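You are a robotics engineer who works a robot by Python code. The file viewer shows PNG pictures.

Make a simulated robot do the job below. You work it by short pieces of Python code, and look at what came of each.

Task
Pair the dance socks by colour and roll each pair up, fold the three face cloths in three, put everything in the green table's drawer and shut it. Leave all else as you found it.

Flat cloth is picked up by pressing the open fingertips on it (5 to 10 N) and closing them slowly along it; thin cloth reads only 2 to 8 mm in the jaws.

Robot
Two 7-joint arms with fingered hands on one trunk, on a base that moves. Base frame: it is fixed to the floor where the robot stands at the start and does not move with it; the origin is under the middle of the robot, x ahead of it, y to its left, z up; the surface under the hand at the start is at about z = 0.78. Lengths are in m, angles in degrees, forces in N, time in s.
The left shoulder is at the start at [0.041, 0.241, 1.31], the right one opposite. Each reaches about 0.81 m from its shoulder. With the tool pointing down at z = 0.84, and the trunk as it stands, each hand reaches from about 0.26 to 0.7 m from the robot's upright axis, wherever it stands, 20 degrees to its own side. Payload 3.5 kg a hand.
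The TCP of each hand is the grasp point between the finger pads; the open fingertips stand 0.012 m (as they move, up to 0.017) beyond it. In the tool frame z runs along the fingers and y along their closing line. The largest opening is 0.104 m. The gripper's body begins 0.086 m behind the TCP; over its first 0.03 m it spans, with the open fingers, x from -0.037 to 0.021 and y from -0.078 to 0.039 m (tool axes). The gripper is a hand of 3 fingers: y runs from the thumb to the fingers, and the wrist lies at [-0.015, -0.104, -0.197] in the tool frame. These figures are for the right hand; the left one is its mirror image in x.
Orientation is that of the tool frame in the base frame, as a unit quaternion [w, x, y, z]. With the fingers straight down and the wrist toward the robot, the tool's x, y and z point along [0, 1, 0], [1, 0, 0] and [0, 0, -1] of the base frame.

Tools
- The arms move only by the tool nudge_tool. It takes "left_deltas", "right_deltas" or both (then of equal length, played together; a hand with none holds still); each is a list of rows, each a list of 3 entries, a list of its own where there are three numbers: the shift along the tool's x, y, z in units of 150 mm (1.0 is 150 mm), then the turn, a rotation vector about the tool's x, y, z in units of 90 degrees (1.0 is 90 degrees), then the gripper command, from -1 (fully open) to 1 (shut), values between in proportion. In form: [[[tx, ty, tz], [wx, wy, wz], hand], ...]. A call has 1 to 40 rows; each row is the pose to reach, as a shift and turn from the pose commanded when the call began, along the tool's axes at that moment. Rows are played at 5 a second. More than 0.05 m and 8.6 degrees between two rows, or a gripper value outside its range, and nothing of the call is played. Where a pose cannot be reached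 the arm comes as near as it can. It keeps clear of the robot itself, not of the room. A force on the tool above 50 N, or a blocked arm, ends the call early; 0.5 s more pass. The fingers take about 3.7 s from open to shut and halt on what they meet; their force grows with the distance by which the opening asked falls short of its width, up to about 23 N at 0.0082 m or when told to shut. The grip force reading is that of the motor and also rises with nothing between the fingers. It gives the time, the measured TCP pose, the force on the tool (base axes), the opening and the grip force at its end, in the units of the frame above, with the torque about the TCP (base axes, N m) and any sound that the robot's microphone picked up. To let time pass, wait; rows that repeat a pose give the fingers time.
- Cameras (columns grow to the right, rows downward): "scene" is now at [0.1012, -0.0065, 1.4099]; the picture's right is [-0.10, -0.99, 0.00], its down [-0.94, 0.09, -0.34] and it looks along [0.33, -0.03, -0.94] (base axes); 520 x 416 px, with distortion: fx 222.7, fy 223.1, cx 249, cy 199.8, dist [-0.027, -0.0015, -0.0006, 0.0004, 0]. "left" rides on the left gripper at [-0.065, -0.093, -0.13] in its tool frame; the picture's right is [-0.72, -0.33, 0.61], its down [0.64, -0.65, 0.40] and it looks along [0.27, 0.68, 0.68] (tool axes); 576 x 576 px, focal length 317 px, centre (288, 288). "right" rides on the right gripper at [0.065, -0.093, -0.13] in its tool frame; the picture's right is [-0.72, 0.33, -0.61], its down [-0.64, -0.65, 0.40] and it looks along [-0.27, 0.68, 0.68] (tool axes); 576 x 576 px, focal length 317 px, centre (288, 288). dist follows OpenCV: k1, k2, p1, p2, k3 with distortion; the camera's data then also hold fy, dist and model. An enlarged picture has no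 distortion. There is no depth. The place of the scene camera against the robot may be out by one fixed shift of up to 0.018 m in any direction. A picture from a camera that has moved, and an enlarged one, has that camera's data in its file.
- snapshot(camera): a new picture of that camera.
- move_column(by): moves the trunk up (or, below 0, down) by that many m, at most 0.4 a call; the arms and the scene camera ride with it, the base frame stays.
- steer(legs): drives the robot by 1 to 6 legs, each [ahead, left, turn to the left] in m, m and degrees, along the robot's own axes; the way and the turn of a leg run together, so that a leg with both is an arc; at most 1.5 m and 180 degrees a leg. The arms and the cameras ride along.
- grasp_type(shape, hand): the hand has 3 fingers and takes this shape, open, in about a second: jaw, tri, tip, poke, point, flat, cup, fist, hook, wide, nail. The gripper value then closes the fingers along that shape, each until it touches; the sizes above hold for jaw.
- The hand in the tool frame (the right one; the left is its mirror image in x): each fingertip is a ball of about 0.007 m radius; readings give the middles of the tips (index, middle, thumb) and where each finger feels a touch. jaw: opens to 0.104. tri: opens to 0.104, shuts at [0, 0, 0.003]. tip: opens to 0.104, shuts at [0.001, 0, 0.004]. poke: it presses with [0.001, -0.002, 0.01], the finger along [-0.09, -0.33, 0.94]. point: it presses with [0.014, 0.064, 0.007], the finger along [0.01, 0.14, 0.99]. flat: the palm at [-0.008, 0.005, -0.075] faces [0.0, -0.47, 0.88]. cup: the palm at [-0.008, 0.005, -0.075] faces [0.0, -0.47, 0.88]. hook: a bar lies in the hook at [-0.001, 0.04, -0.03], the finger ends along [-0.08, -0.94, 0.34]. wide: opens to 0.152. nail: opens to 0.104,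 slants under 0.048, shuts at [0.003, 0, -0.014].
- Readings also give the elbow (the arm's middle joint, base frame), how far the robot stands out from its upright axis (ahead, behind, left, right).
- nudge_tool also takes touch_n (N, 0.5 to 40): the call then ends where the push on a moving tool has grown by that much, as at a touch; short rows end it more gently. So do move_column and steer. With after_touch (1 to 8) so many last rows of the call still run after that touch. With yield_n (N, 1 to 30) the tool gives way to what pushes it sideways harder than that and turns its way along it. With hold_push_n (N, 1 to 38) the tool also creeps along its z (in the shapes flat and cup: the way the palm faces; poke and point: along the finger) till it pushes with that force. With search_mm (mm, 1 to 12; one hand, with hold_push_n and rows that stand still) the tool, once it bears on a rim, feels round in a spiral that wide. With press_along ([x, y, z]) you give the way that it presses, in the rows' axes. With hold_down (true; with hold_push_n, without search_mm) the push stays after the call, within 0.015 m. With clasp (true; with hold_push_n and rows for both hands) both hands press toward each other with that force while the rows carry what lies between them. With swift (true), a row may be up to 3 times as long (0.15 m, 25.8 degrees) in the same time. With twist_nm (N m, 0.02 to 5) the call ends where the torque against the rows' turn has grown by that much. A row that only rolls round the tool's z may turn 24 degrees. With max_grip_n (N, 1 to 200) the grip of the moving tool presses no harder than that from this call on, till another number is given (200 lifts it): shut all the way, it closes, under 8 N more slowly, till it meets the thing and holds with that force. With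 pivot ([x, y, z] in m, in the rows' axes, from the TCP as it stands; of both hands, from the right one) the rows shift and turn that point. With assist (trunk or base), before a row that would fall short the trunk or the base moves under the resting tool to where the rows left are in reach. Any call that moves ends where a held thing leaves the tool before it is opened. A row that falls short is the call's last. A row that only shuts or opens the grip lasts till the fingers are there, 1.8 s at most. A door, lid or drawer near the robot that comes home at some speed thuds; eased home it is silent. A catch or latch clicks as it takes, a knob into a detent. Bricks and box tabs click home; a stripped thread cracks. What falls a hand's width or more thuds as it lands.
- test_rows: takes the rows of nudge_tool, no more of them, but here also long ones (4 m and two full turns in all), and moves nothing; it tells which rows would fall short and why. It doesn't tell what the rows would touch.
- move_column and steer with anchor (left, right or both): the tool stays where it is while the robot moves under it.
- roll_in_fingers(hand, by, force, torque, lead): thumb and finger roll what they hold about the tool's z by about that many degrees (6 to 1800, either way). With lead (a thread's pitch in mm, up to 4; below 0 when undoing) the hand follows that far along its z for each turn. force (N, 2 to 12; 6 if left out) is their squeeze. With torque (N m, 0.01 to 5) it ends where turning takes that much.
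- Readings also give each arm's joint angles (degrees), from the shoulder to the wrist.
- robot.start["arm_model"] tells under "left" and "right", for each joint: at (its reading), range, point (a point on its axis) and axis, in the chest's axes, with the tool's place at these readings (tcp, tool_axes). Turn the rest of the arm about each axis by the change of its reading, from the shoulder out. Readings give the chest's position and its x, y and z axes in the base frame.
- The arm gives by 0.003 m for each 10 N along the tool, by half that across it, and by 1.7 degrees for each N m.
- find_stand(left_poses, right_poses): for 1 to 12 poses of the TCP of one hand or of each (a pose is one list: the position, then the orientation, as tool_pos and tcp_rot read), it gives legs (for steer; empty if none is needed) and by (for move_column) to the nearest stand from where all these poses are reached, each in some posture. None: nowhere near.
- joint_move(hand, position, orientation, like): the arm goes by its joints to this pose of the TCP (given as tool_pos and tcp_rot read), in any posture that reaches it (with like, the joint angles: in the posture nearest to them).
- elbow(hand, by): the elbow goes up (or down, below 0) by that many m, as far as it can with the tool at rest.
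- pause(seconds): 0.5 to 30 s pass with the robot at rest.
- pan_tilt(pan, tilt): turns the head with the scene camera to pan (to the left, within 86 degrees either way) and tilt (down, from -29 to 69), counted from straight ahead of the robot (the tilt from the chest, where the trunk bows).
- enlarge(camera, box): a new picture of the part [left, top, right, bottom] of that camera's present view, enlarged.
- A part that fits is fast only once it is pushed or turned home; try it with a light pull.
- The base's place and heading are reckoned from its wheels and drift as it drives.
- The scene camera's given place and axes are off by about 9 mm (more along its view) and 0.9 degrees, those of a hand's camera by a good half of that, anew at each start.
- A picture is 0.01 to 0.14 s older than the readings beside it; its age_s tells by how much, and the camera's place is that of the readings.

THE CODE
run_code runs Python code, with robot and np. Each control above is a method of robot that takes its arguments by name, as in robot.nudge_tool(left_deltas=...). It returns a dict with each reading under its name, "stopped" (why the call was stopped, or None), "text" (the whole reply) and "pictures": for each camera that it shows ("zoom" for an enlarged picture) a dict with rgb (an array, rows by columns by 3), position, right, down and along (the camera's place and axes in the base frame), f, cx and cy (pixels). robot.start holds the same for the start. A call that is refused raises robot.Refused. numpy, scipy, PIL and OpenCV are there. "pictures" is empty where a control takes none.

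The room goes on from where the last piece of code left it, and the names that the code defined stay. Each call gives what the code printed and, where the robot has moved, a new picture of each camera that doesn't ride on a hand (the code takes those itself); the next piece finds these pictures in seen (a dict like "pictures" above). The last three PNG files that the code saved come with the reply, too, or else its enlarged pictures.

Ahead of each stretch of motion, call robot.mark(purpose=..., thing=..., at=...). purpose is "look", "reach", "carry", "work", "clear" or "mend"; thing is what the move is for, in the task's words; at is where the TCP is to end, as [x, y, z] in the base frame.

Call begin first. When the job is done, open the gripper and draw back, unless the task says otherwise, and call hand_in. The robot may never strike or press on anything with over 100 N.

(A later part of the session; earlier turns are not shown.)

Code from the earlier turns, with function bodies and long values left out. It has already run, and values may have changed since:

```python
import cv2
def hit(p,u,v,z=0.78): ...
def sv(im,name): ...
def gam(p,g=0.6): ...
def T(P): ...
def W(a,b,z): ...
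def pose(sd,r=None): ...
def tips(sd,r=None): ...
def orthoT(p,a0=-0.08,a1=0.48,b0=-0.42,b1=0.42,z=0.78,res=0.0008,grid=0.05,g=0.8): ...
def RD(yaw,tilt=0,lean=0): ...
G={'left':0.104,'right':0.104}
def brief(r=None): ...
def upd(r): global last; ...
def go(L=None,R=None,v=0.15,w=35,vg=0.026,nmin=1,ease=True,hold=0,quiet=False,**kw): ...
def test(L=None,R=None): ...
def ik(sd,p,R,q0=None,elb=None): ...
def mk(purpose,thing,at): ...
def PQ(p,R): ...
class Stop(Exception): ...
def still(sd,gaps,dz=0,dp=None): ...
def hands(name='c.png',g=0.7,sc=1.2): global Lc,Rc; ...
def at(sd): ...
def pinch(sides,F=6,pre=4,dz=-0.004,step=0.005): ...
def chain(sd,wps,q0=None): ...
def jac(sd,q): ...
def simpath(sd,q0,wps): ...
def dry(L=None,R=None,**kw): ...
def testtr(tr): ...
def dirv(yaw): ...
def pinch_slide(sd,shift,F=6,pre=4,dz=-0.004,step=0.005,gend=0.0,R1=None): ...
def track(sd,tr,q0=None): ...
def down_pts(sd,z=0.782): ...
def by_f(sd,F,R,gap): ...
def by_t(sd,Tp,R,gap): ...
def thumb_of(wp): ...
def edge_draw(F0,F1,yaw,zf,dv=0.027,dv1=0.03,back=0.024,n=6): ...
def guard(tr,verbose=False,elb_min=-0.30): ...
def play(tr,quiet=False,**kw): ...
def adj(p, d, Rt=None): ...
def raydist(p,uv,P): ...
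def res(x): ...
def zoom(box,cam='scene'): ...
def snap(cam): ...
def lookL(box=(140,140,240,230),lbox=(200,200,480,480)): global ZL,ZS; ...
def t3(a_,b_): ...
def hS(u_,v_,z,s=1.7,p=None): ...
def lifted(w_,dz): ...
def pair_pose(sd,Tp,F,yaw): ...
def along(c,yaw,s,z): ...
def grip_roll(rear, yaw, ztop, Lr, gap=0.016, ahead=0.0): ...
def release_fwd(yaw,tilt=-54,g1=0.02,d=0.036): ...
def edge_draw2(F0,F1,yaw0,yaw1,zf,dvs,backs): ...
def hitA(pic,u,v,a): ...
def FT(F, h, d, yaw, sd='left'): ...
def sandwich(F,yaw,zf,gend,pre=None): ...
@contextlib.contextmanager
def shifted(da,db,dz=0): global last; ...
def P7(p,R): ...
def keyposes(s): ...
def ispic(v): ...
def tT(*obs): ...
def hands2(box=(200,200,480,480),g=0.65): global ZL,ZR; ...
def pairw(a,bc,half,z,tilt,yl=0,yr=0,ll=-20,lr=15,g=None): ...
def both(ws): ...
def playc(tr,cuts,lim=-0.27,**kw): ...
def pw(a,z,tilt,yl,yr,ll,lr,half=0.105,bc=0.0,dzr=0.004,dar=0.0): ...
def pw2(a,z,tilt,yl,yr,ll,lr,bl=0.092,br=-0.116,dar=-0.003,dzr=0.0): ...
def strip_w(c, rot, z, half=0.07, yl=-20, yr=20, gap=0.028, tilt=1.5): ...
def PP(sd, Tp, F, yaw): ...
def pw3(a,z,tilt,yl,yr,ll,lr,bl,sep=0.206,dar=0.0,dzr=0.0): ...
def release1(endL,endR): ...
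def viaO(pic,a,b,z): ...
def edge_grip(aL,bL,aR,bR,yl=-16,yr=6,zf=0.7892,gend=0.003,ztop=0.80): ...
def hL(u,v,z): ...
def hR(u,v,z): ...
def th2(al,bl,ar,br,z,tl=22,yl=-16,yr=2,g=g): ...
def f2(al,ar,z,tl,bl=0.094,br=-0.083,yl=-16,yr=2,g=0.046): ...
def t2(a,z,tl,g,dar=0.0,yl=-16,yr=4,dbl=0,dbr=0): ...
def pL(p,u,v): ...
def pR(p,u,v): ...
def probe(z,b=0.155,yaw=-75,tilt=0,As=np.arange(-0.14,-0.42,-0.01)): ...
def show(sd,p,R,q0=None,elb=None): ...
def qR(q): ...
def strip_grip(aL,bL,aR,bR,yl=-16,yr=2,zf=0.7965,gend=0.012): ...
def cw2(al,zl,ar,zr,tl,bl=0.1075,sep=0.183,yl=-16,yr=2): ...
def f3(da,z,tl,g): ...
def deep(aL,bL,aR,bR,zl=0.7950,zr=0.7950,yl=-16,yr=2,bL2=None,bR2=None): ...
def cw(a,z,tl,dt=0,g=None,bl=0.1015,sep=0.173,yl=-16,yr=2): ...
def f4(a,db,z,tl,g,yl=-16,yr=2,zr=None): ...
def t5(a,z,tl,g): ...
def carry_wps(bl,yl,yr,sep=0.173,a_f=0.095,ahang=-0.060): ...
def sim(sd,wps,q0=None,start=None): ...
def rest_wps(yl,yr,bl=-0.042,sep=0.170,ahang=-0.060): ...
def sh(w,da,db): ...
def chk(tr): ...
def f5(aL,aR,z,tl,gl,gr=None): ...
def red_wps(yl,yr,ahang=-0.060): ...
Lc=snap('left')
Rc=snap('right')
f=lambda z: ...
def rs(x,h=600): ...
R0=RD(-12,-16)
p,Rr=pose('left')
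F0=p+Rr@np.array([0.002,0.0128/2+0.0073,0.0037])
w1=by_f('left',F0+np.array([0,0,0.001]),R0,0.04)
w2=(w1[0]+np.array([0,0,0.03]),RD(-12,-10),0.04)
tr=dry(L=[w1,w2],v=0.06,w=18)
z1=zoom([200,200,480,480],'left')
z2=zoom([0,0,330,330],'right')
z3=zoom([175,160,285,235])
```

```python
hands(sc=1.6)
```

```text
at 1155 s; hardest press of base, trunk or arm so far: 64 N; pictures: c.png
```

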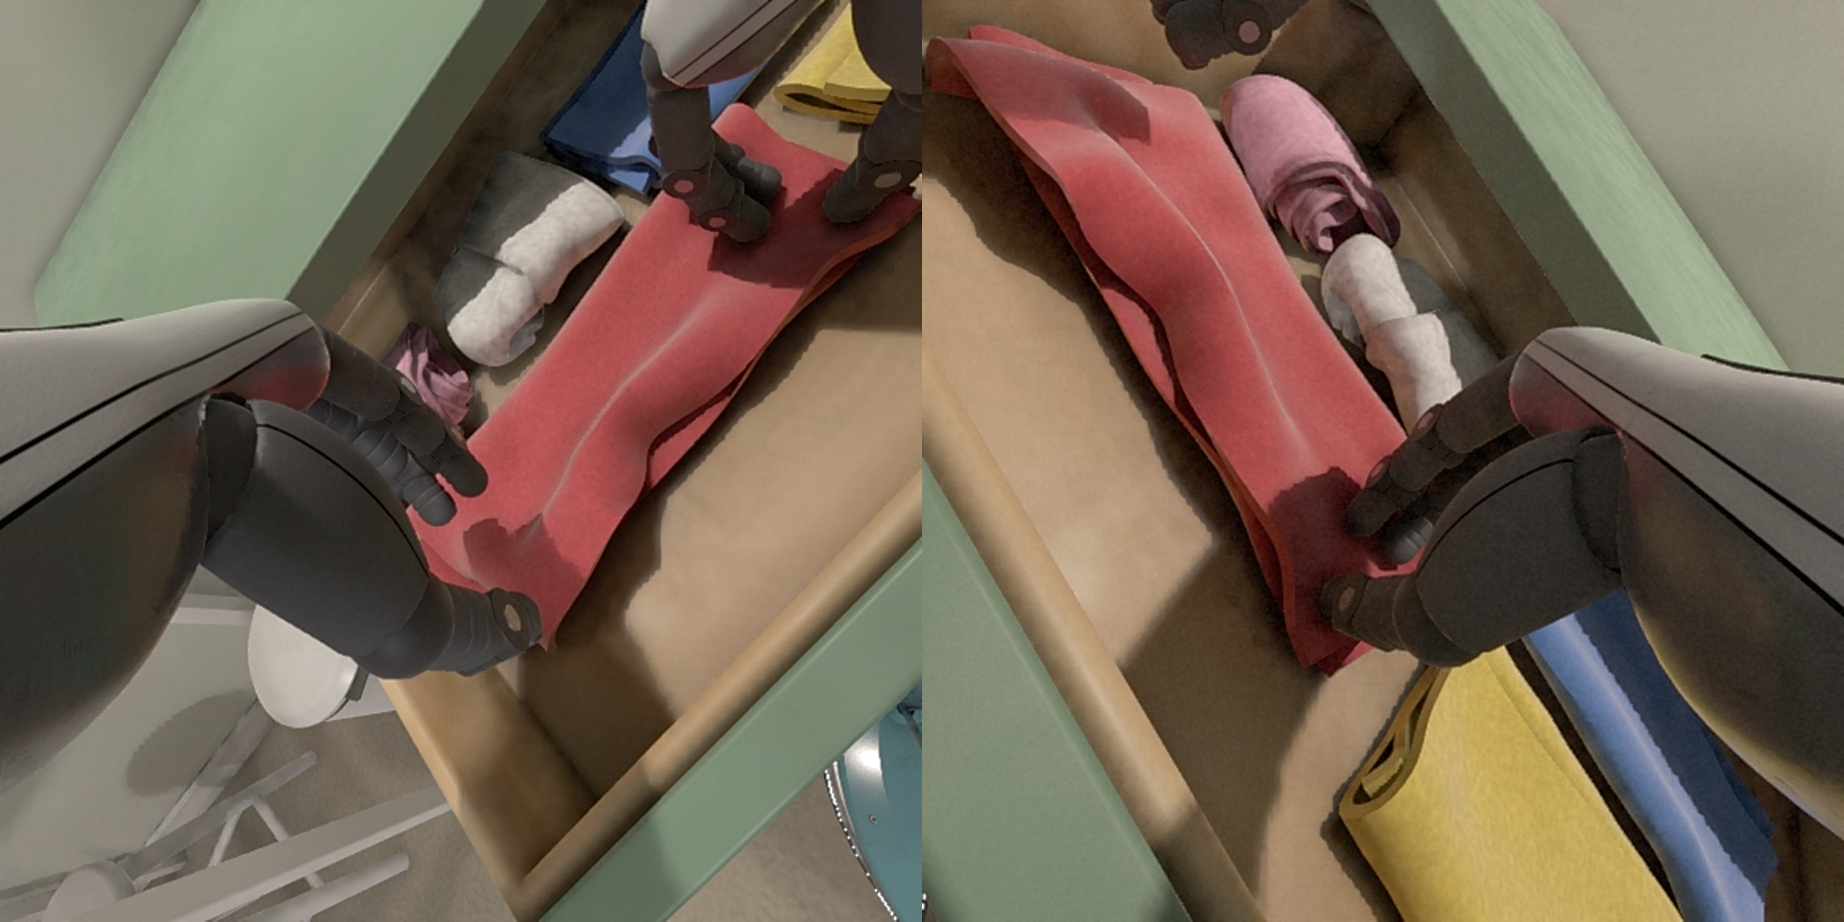

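```python
def qL(u,v): return (Lc,u/1.6,v/1.6)
def qRr(u,v): return (Rc,(u-922)/1.6,v/1.6)
print('corner'); tT(qL(549,651),qRr(975,95))
print('ridge left end'); tT(qL(545,512),qRr(1098,128))
print('ridge mid'); tT(qL(617,392),qRr(1228,275))
print('ridge right end'); tT(qL(710,297),qRr(1297,437))
print('edge kink'); tT(qL(650,450),qRr(1162,318))
print('edge left'); tT(qL(640,493),qRr(1085,235))
print('far left corner'); print(T(hit(Rc,(1192-922)/1.6,92/1.6,0.686)))
print('near left lower corner'); print(T(hit(Rc,(975-922)/1.6,28/1.6,0.686)))
S=zoom([175,160,285,235])
sv(np.hstack([orthoT(Lc,-0.2,0.0,-0.01,0.29,0.69,0.0004,0.02),orthoT(Rc,-0.2,0.0,-0.01,0.29,0.69,0.0004,0.02)]),'c.png')
sv(orthoT(S,-0.2,0.0,-0.01,0.29,0.69,0.0004,0.02),'d.png')
```

```text
corner
[-0.1516  0.242   0.6806] [0.0061 0.0061]
ridge left end
[-0.1325  0.1971  0.7126] [0.0027 0.0027]
ridge mid
[-0.1216  0.143   0.7136] [0.0011 0.0011]
ridge right end
[-0.1188  0.0906  0.699 ] [0.0016 0.0016]
edge kink
[-0.1326  0.1499  0.684 ] [0.0016 0.0016]
edge left
[-0.1504  0.1677  0.7018] [0.0009 0.0009]
far left corner
[-0.05352471  0.26124086  0.686     ]
near left lower corner
[-0.13570498  0.26531011  0.686     ]
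at 1155 s; hardest press of base, trunk or arm so far: 64 N; pictures: c.png, d.png
```

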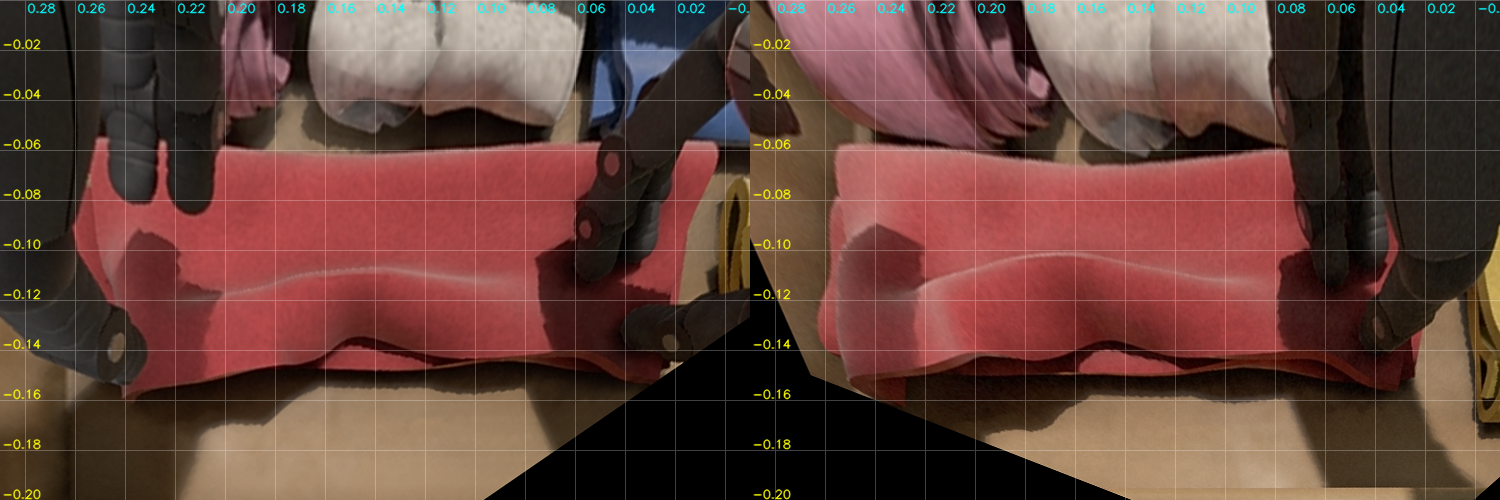

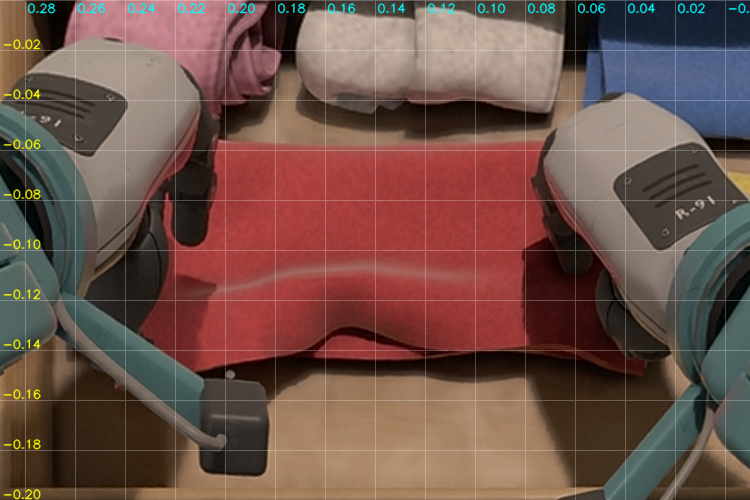

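```python
Lw=[(W(-0.130,0.195,0.752),RD(-10,-4),0.036),(W(-0.122,0.150,0.735),RD(-6,6),0.03),(W(-0.1205,0.147,0.7055),RD(-6,8),0.03)]
Rw=[(W(-0.117,0.035,0.735),RD(20,1),0.018),(W(-0.125,-0.02,0.765),RD(6,0),0.022),(W(-0.13,-0.035,0.775),RD(2,0),0.024)]
tr=dry(L=Lw,R=Rw,v=[0.06,0.07,0.04],w=25)
def camp(sd,p,R): return p+R@np.array([-0.065 if sd=='left' else 0.065,-0.093,-0.13])
print([round(float(np.linalg.norm(camp('left',*l[:2])-camp('right',*r_[:2]))),3) for l,r_ in zip(tr['left'],tr['right'])])
print(testtr(tr) if 'testtr' in globals() else '')
```

```text
left n 13 elbow b 0.42..0.48 zmin 0.96 wrist amax -0.20 bmin 0.18 zmin 0.89 cam zmin 0.821 err 0.000 qmin [  8  20 -65  98 -32 -73  54] qmax [ 15  33 -60 115   2 -61  73]
right n 13 elbow b -0.26..-0.23 zmin 0.96 wrist amax -0.21 bmin -0.05 zmin 0.90 cam zmin 0.829 err 0.000 qmin [ -4  21 -53  99 -16 -71  39] qmax [  6  26 -42 121 -11 -51  50]
[0.119, 0.107, 0.096, 0.086, 0.075, 0.069, 0.068, 0.071, 0.077, 0.086, 0.095, 0.104, 0.108]
every row is in reach
None
at 1155 s; hardest press of base, trunk or arm so far: 64 N; pictures: scene
```

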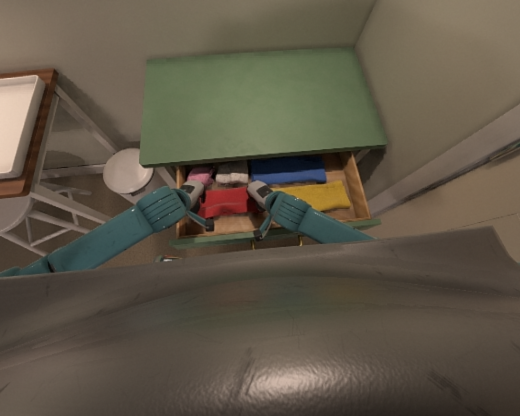

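```python
mk('mend','red face cloth top flap',Lw[-1][0])
r=play(tr)
hands(sc=1.6)
```

```text
t 1158.6 stopped: None
  l T [-0.1207  0.1468  0.7055] yaw -6 zt [ 0.14 -0.01 -0.99] F [0.4, 0.0, 0.6] gap 0.0307 gf 0.0 elb [-0.37  0.42  0.96] q [8, 20, -65, 98, -32, -61, 73]
  r T [-0.1306 -0.0355  0.7748] yaw 2 zt [ 0. -0. -1.] F [0.2, 0.7, -0.1] gap 0.0227 gf 0.0 elb [-0.42 -0.26  0.97] q [-4, 27, -43, 122, -16, -71, 51]
   > left joints allow a turn about the tool's z of: [100.0, -50.0]
   > right joints allow a turn about the tool's z of: [50.0, -290.0]
   > hardest press of base, trunk or arm so far: 64 N
   > stops so far: 2
at 1159 s; hardest press of base, trunk or arm so far: 64 N; pictures: scene, c.png
```

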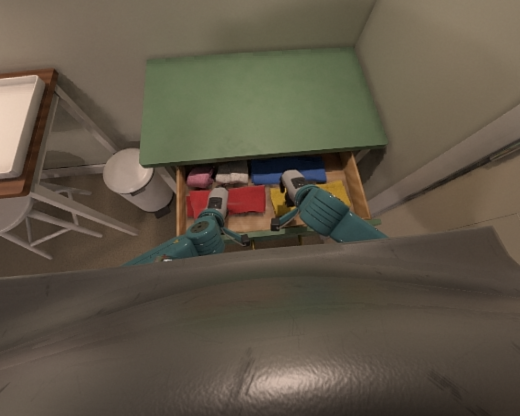

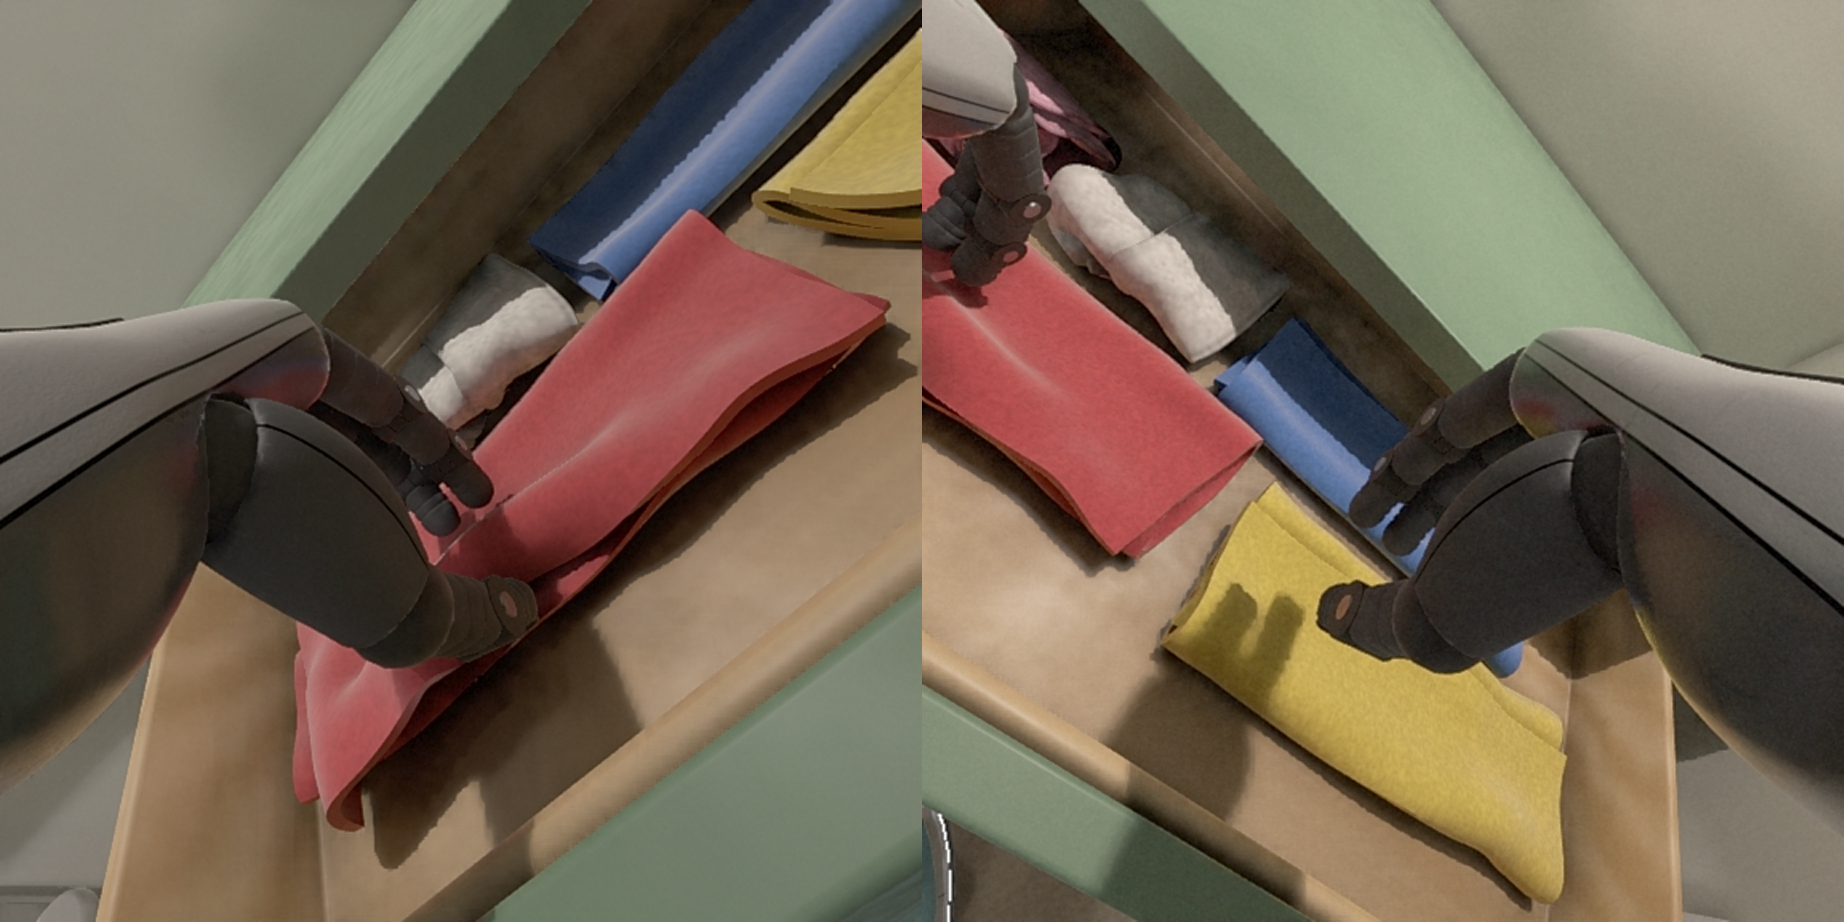

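```python
mk('mend','red face cloth top flap',W(-0.122,0.147,0.7045))
tr=dry(L=[(W(-0.122,0.147,0.7045),RD(-6,6),0.0)],v=0.03,w=15,vg=0.02)
for sd in tr: tr[sd]=tr[sd]+[tr[sd][-1]]*2
r=play(tr,max_grip_n=8)
z1=zoom([170,200,450,540],'left');z2=zoom([0,60,260,360],'right');z3=zoom([175,160,285,235])
sv(np.hstack([rs(z1),rs(z2),rs(z3)]),'c.png')
```

```text
left n 9 elbow b 0.42..0.42 zmin 0.96 wrist amax -0.24 bmin 0.17 zmin 0.89 cam zmin 0.822 err 0.000 qmin [  8  20 -65  98 -32 -62  71] qmax [  9  20 -64  98 -29 -61  73]
t 1160.9 stopped: None
  l T [-0.1221  0.147   0.7045] yaw -6 zt [ 0.11 -0.01 -0.99] F [0.7, 0.5, 0.3] gap 0.0109 gf 7.7 elb [-0.37  0.42  0.96] q [9, 20, -64, 98, -30, -62, 71]
  r T [-0.1306 -0.0354  0.7746] yaw 2 zt [ 0. -0. -1.] F [0.1, 1.0, 0.0] gap 0.0227 gf 0.1 elb [-0.42 -0.26  0.97] q [-4, 27, -43, 122, -16, -71, 51]
   > left_mean force: [0.47, 0.26, 0.08]
   > right_mean force: [0.16, 0.81, -0.1]
   > left joints allow a turn about the tool's z of: [100.0, -50.0]
   > hardest press of base, trunk or arm so far: 64 N
   > stops so far: 2
at 1161 s; hardest press of base, trunk or arm so far: 64 N; pictures: scene, c.png
```

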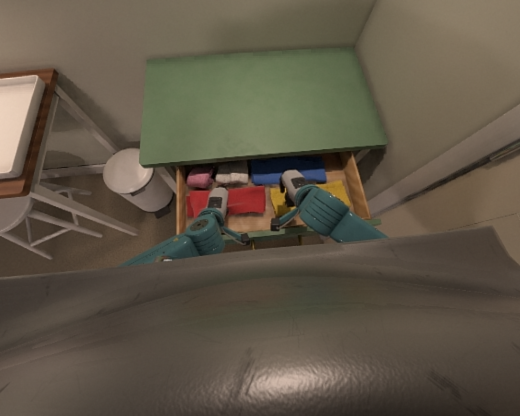

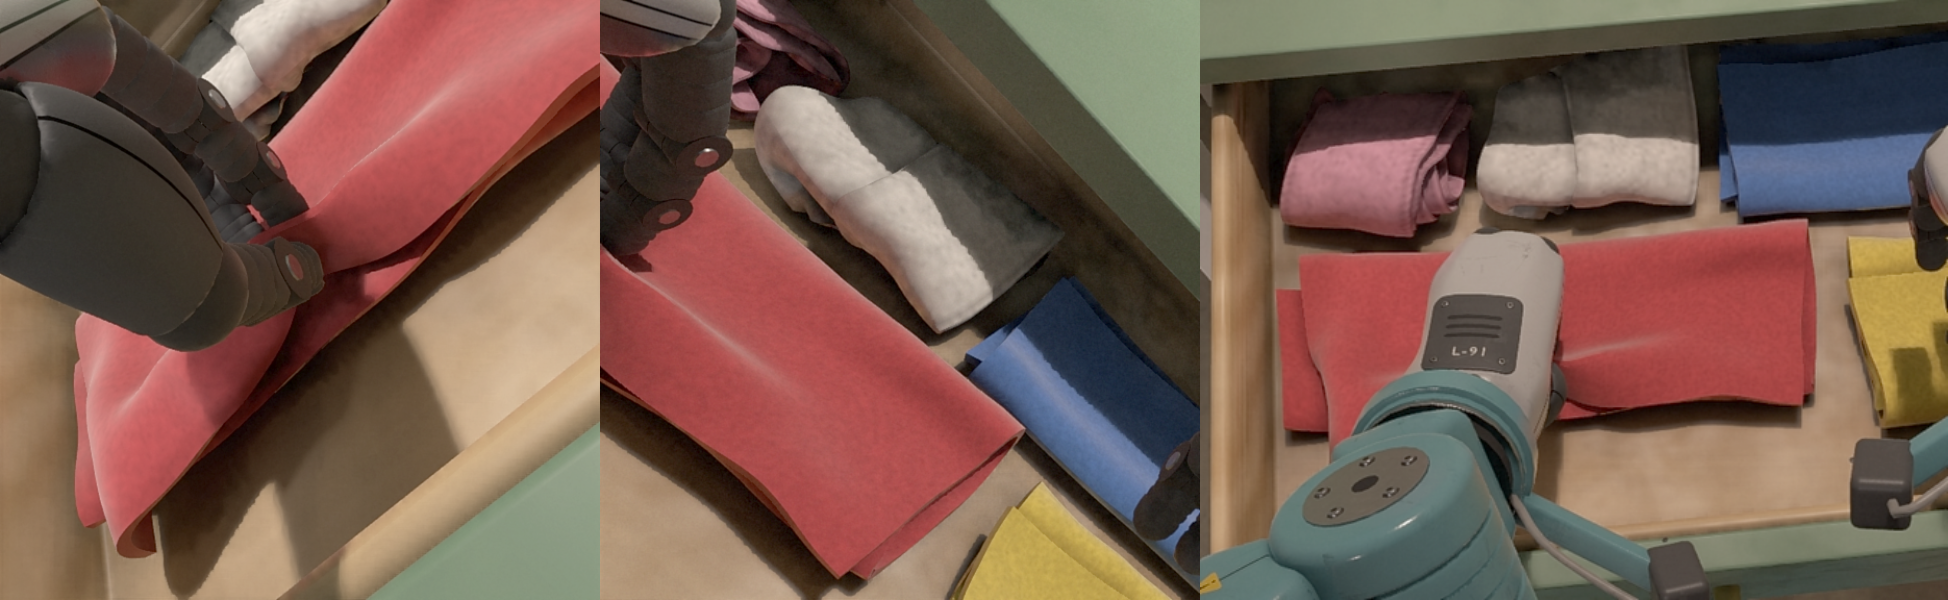

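```python
mk('mend','red face cloth top flap',W(-0.137,0.147,0.711))
tr=dry(L=[(W(-0.124,0.147,0.713),RD(-6,-3),0.0),(W(-0.137,0.147,0.711),RD(-6,-28),0.0)],v=0.03,w=22)
print([round(float(np.linalg.norm(camp('left',*l[:2])-camp('right',*pose('right')))),3) for l in tr['left']])
r=play(tr)
z1=zoom([170,200,450,540],'left');z2=zoom([0,60,260,360],'right');z3=zoom([175,160,285,235])
sv(np.hstack([rs(z1),rs(z2),rs(z3)]),'c.png')
```

```text
left n 9 elbow b 0.38..0.42 zmin 0.96 wrist amax -0.14 bmin 0.16 zmin 0.90 cam zmin 0.830 err 0.000 qmin [  9  14 -64  91 -26 -83  49] qmax [ 21  20 -57 101  14 -64  69]
[0.1, 0.091, 0.086, 0.083, 0.082, 0.083, 0.086, 0.089, 0.092]
t 1163.2 stopped: None
  l T [-0.137   0.1466  0.7118] yaw -6 zt [-0.47  0.04 -0.88] F [0.6, -0.8, 1.4] gap 0.0103 gf 7.9 elb [-0.3   0.38  0.97] q [21, 14, -57, 91, 14, -83, 49]
  r T [-0.1306 -0.0354  0.7747] yaw 2 zt [ 0. -0. -1.] F [0.2, 0.8, -0.1] gap 0.0227 gf 0.0 elb [-0.42 -0.26  0.97] q [-4, 27, -43, 122, -16, -71, 51]
   > left joints allow a turn about the tool's z of: [110.0, -50.0]
   > hardest press of base, trunk or arm so far: 64 N
   > stops so far: 2
at 1163 s; hardest press of base, trunk or arm so far: 64 N; pictures: scene, c.png
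```

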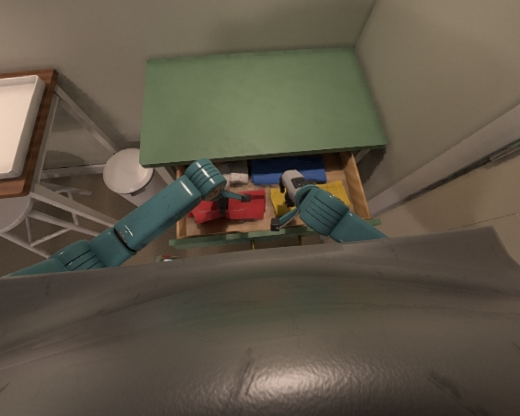

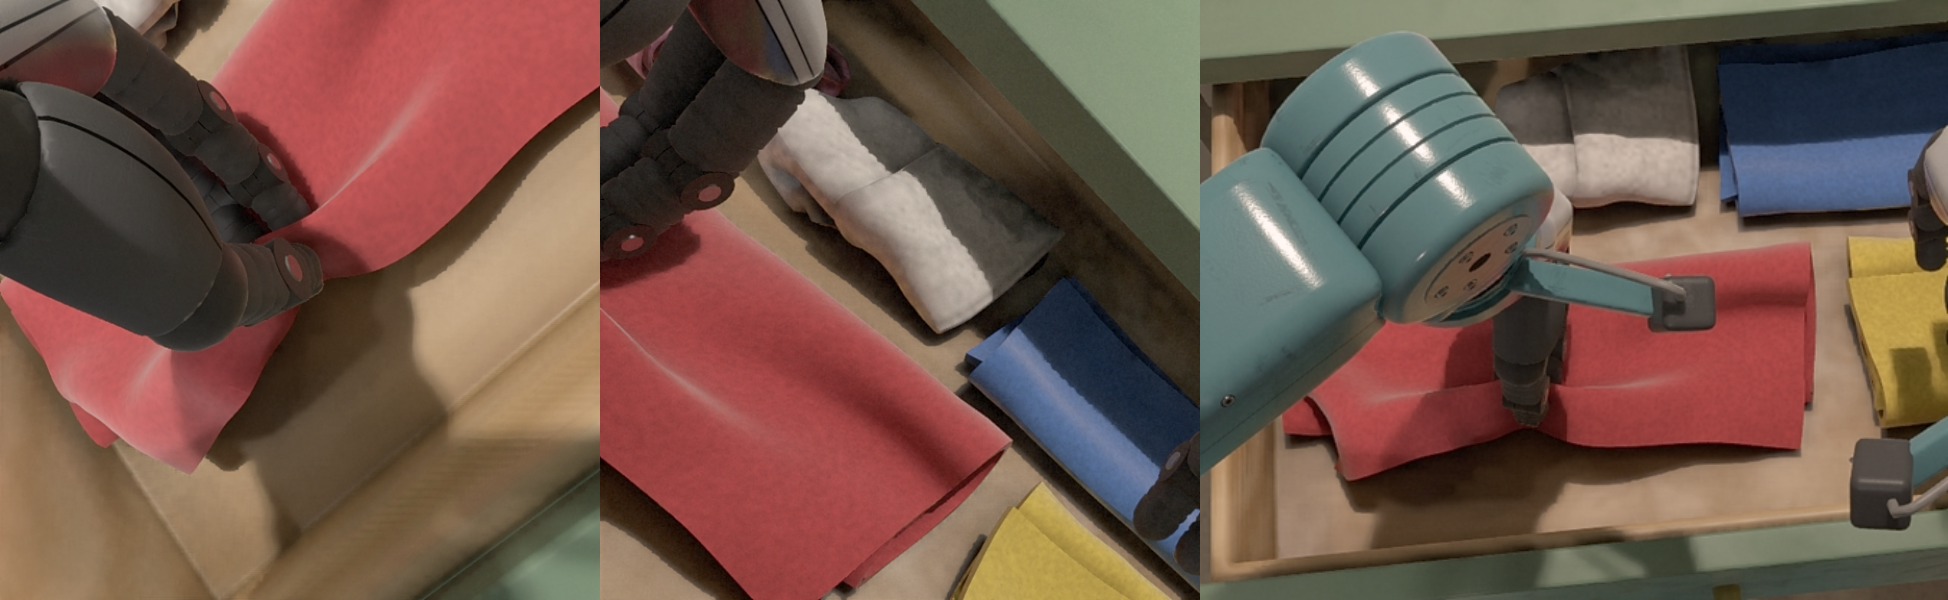

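```python
Lc=snap('left');Rc=snap('right');S=zoom([175,160,285,235])
ims=[]
for z in (0.685,0.70):
    ims.append(np.hstack([orthoT(x,-0.2,-0.03,-0.01,0.29,z,0.0005,0.02) for x in (Lc,Rc,S)]))
sv(np.vstack(ims),'c.png')
tr=dry(L=[(W(-0.126,0.147,0.715),RD(-6,-34),0.0)],v=0.03,w=22)
```

```text
left n 3 elbow b 0.37..0.38 zmin 0.97 wrist amax -0.10 bmin 0.16 zmin 0.94 cam zmin 0.872 err 0.000 qmin [ 23  11 -56  85  16 -86  46] qmax [ 25  13 -55  89  20 -84  48]
at 1163 s; hardest press of base, trunk or arm so far: 64 N; pictures: c.png
```

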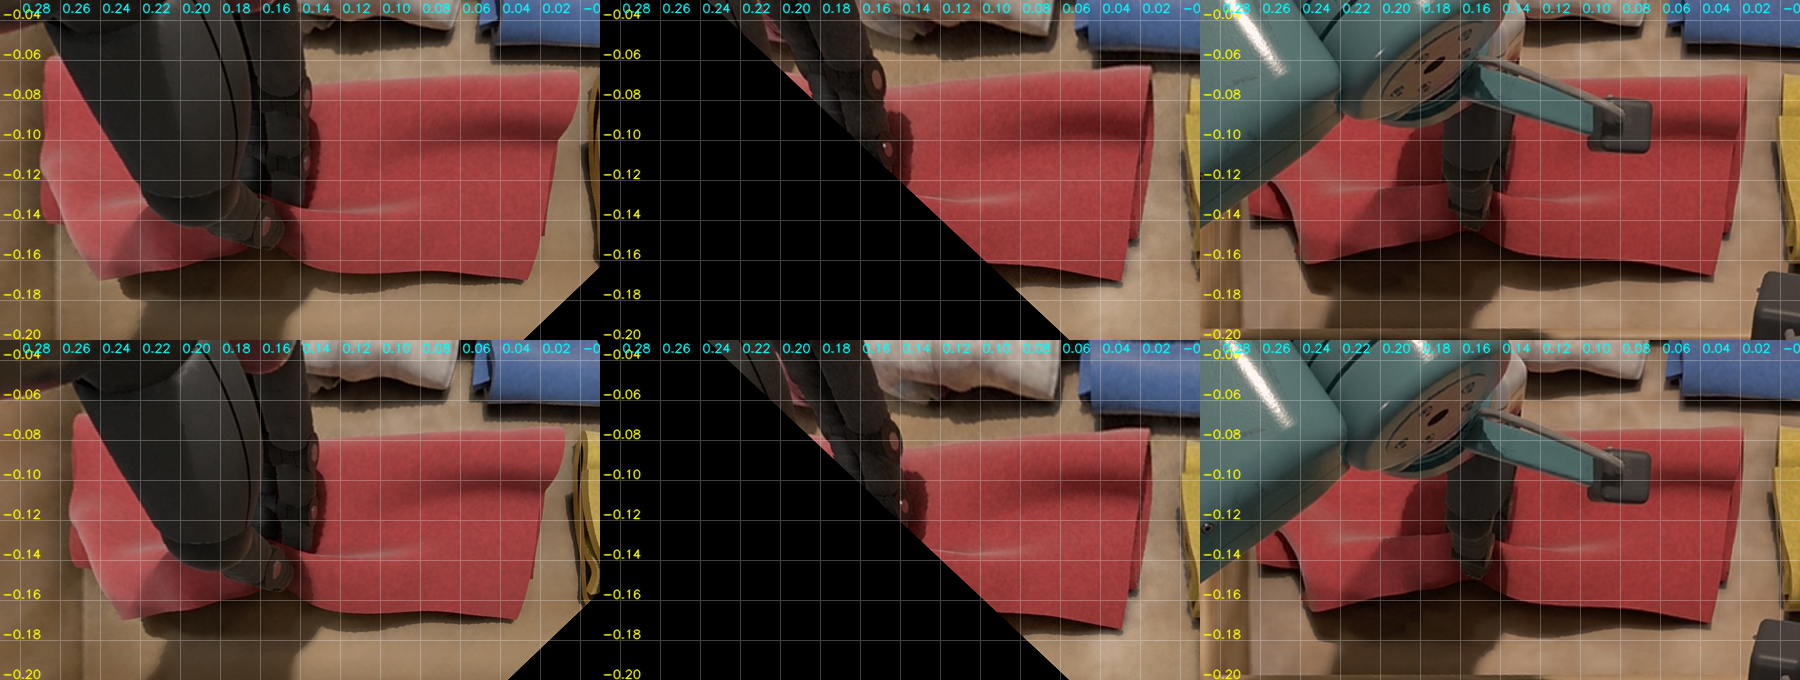

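```python
mk('mend','red face cloth top flap',W(-0.126,0.147,0.715))
r=play(tr)
Lc=snap('left');Rc=snap('right');S=zoom([175,160,285,235])
ims=[]
for z in (0.685,0.70):
    ims.append(np.hstack([orthoT(x,-0.2,-0.03,-0.01,0.29,z,0.0005,0.02) for x in (Lc,Rc,S)]))
sv(np.vstack(ims),'c.png')
```

```text
t 1164.3 stopped: None
  l T [-0.1258  0.1473  0.7146] yaw -6 zt [-0.55  0.05 -0.83] F [0.8, -0.3, 1.0] gap 0.0103 gf 7.5 elb [-0.28  0.37  0.97] q [25, 11, -55, 85, 20, -86, 46]
  r T [-0.1306 -0.0355  0.7746] yaw 2 zt [ 0. -0. -1.] F [0.2, 0.9, -0.2] gap 0.0227 gf 0.0 elb [-0.42 -0.26  0.97] q [-4, 27, -43, 122, -16, -71, 51]
   > left joints allow a turn about the tool's z of: [100.0, -60.0]
   > hardest press of base, trunk or arm so far: 64 N
   > stops so far: 2
at 1164 s; hardest press of base, trunk or arm so far: 64 N; pictures: scene, c.png
```

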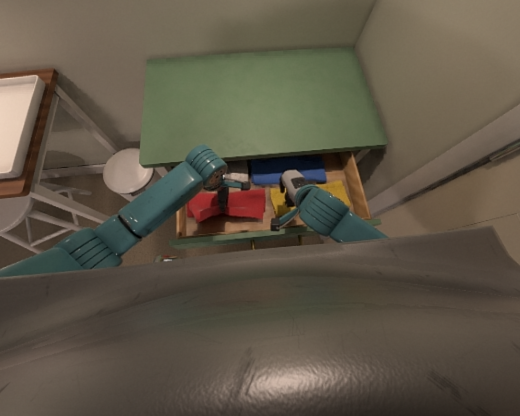

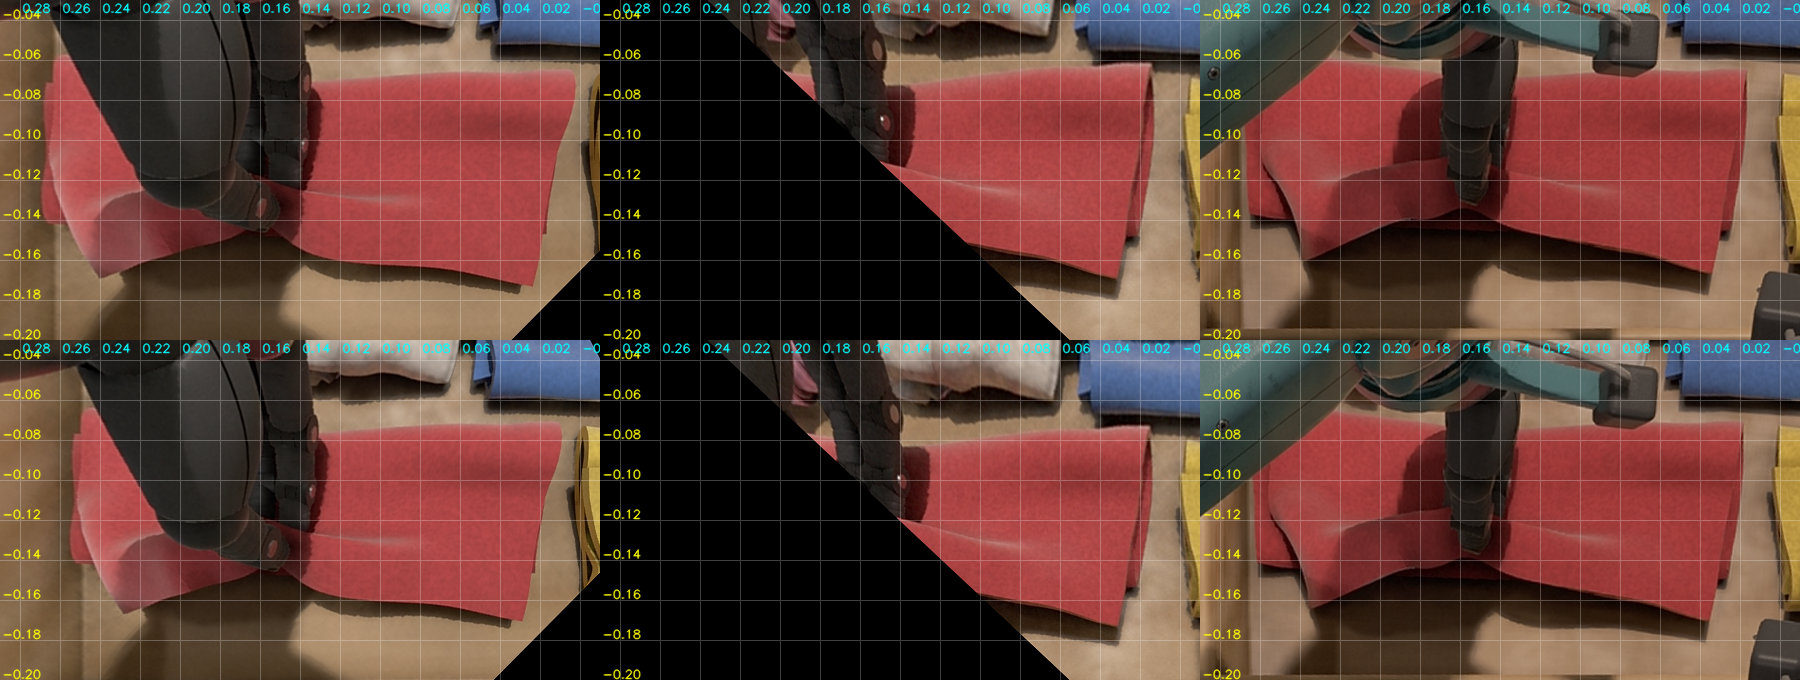

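```python
G['left']=0.0103
R0=RD(-6,-34)
p,Rr=pose('left')
F0=p+Rr@np.array([0.002,0.0103/2+0.0073,0.0037])
w1=by_f('left',F0+np.array([0,0,0.002]),R0,0.036)
w2=(w1[0]+np.array([0,0,0.028]),RD(-6,-16),0.036)
mk('clear','red face cloth',w2[0])
tr=dry(L=[w1,w2],v=0.06,w=25)
print([round(float(np.linalg.norm(camp('left',*l[:2])-camp('right',*pose('right')))),3) for l in tr['left']])
r=play(tr,max_grip_n=200)
hands(sc=1.6)
S=zoom([175,160,285,235])
sv(np.hstack([orthoT(x,-0.2,-0.03,-0.01,0.29,0.688,0.0005,0.02) for x in (Lc,Rc,S)]),'d.png')
```

```text
left n 10 elbow b 0.37..0.41 zmin 0.97 wrist amax -0.10 bmin 0.16 zmin 0.94 cam zmin 0.875 err 0.000 qmin [ 18  11 -59  86   3 -88  46] qmax [ 25  19 -55 107  20 -85  55]
[0.109, 0.106, 0.104, 0.102, 0.101, 0.097, 0.087, 0.079, 0.072, 0.07]
t 1166.8 stopped: None
  l T [-0.1365  0.1485  0.7519] yaw -6 zt [-0.28  0.03 -0.96] F [0.8, -0.2, 0.5] gap 0.0344 gf 0.0 elb [-0.32  0.41  0.97] q [18, 19, -60, 107, 4, -85, 56]
  r T [-0.1305 -0.0355  0.7746] yaw 2 zt [ 0. -0. -1.] F [0.3, 0.8, 0.0] gap 0.0227 gf 0.1 elb [-0.42 -0.26  0.97] q [-4, 27, -43, 121, -16, -71, 51]
   > left joints allow a turn about the tool's z of: [210.0, -60.0]
   > hardest press of base, trunk or arm so far: 64 N
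   > stops so far: 2
at 1167 s; hardest press of base, trunk or arm so far: 64 N; pictures: scene, c.png, d.png
```

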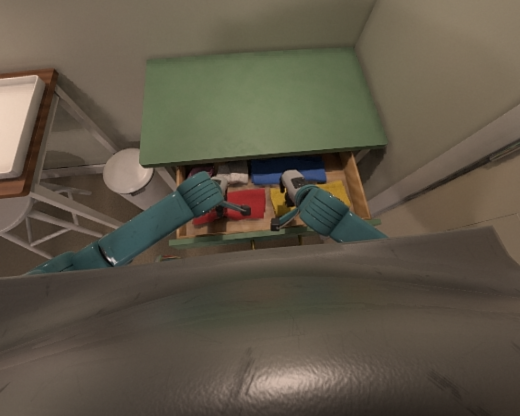

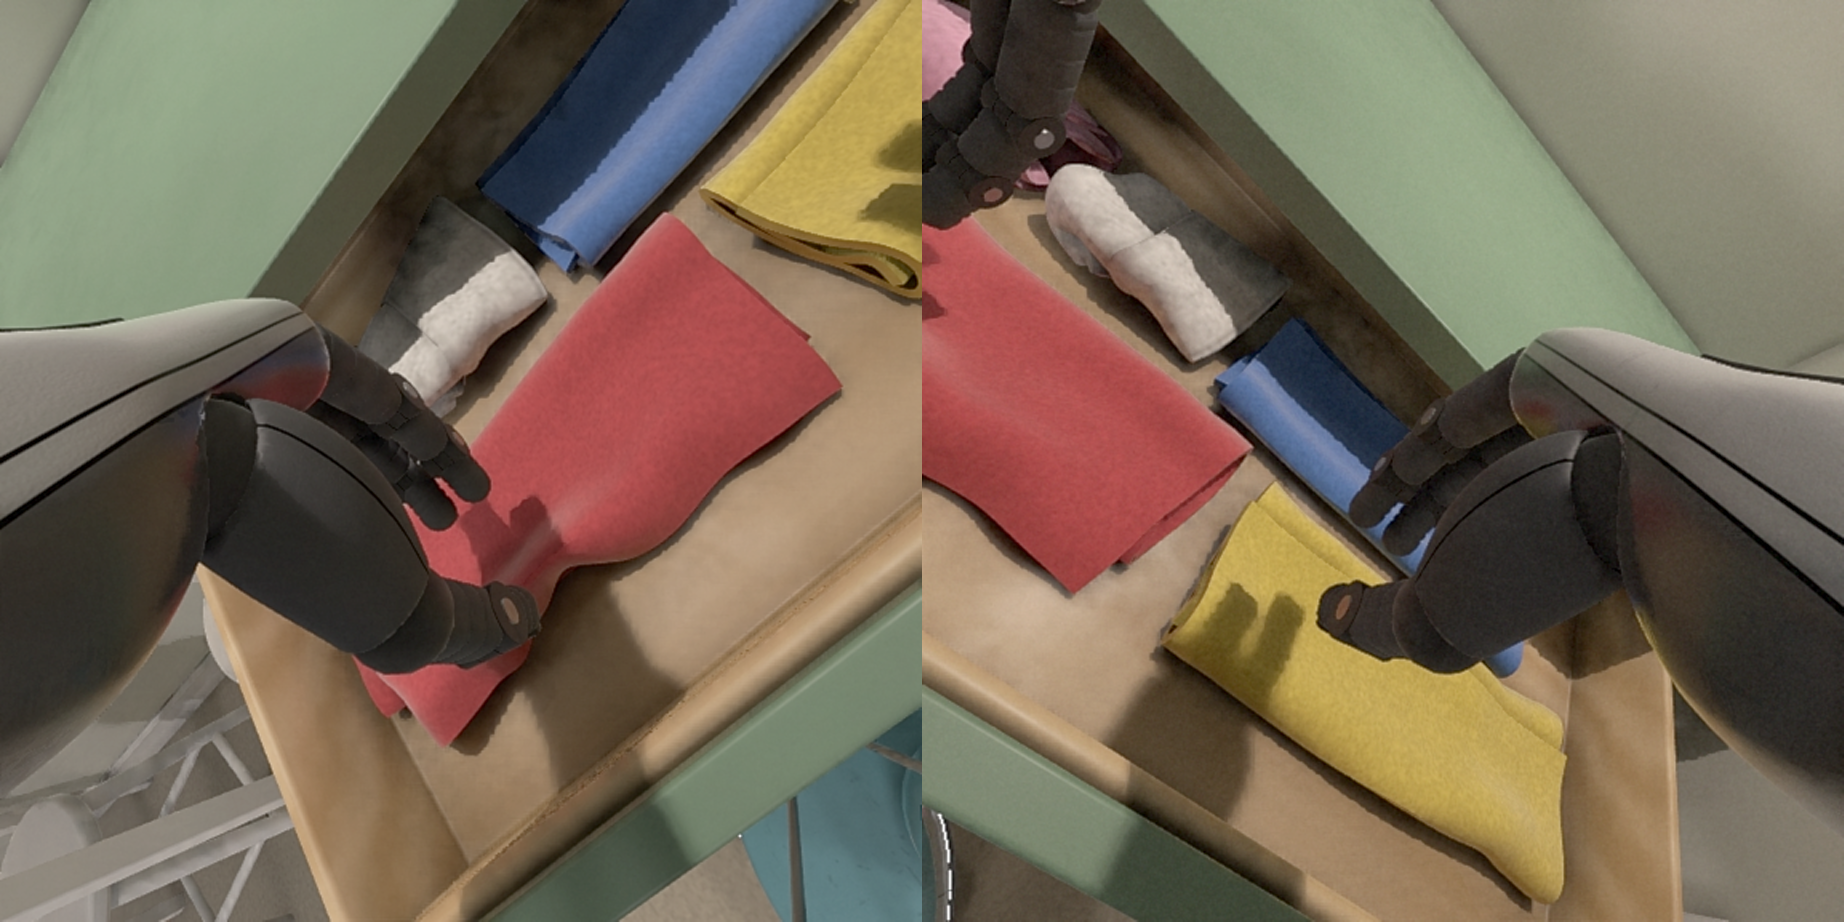

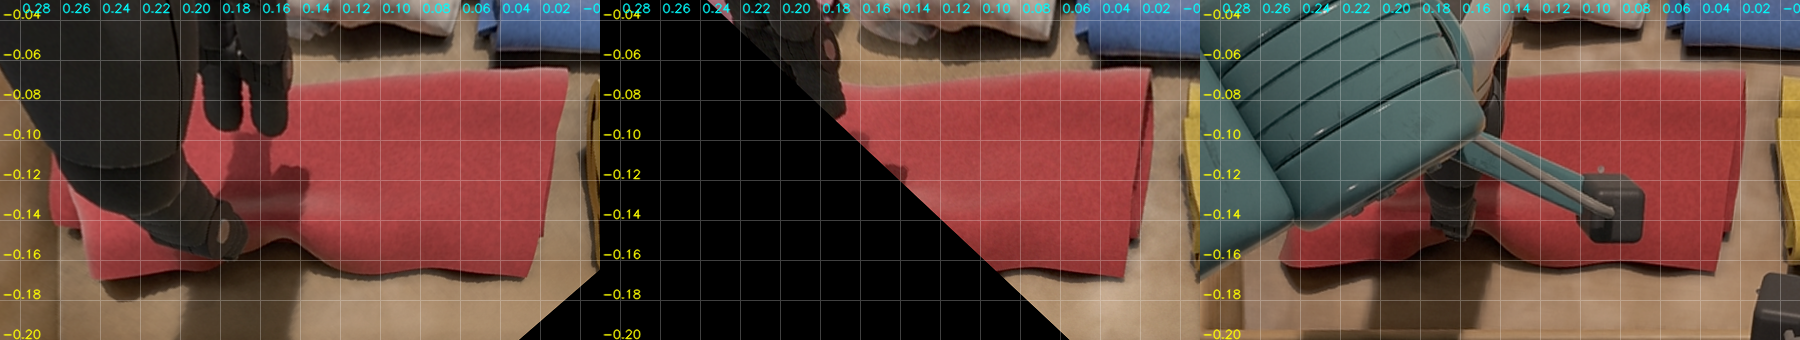

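```python
Lw=[(W(-0.145,0.19,0.785),RD(-10,-6),0.036),(W(-0.15,0.265,0.805),RD(-16,0),0.036)]
mk('clear','red face cloth',Lw[-1][0])
tr=dry(L=Lw,v=0.12,w=25)
r=play(tr)
hands(sc=1.6)
S=zoom([175,160,285,235])
sv(np.hstack([orthoT(x,-0.2,-0.03,-0.01,0.29,0.688,0.0005,0.02) for x in (Lc,Rc,S)]),'d.png')
sv(gam(S,0.7)['rgb'],'e.png')
```

```text
left n 7 elbow b 0.42..0.55 zmin 0.97 wrist amax -0.19 bmin 0.18 zmin 0.98 cam zmin 0.909 err 0.000 qmin [  9  21 -61 110  -4 -84  56] qmax [ 18  51 -57 131   2 -65  57]
t 1168.6 stopped: None
  l T [-0.1504  0.265   0.8049] yaw -16 zt [-0.   -0.01 -1.  ] F [0.7, 0.3, 0.3] gap 0.0344 gf 0.0 elb [-0.37  0.56  1.04] q [9, 51, -58, 131, -3, -64, 58]
  r T [-0.1306 -0.0355  0.7745] yaw 2 zt [ 0. -0. -1.] F [0.2, 0.8, -0.2] gap 0.0227 gf 0.0 elb [-0.42 -0.26  0.97] q [-4, 27, -43, 121, -16, -71, 51]
   > left joints allow a turn about the tool's z of: [290.0, -90.0]
   > hardest press of base, trunk or arm so far: 64 N
   > stops so far: 2
at 1169 s; hardest press of base, trunk or arm so far: 64 N; pictures: scene, c.png, d.png, e.png
```

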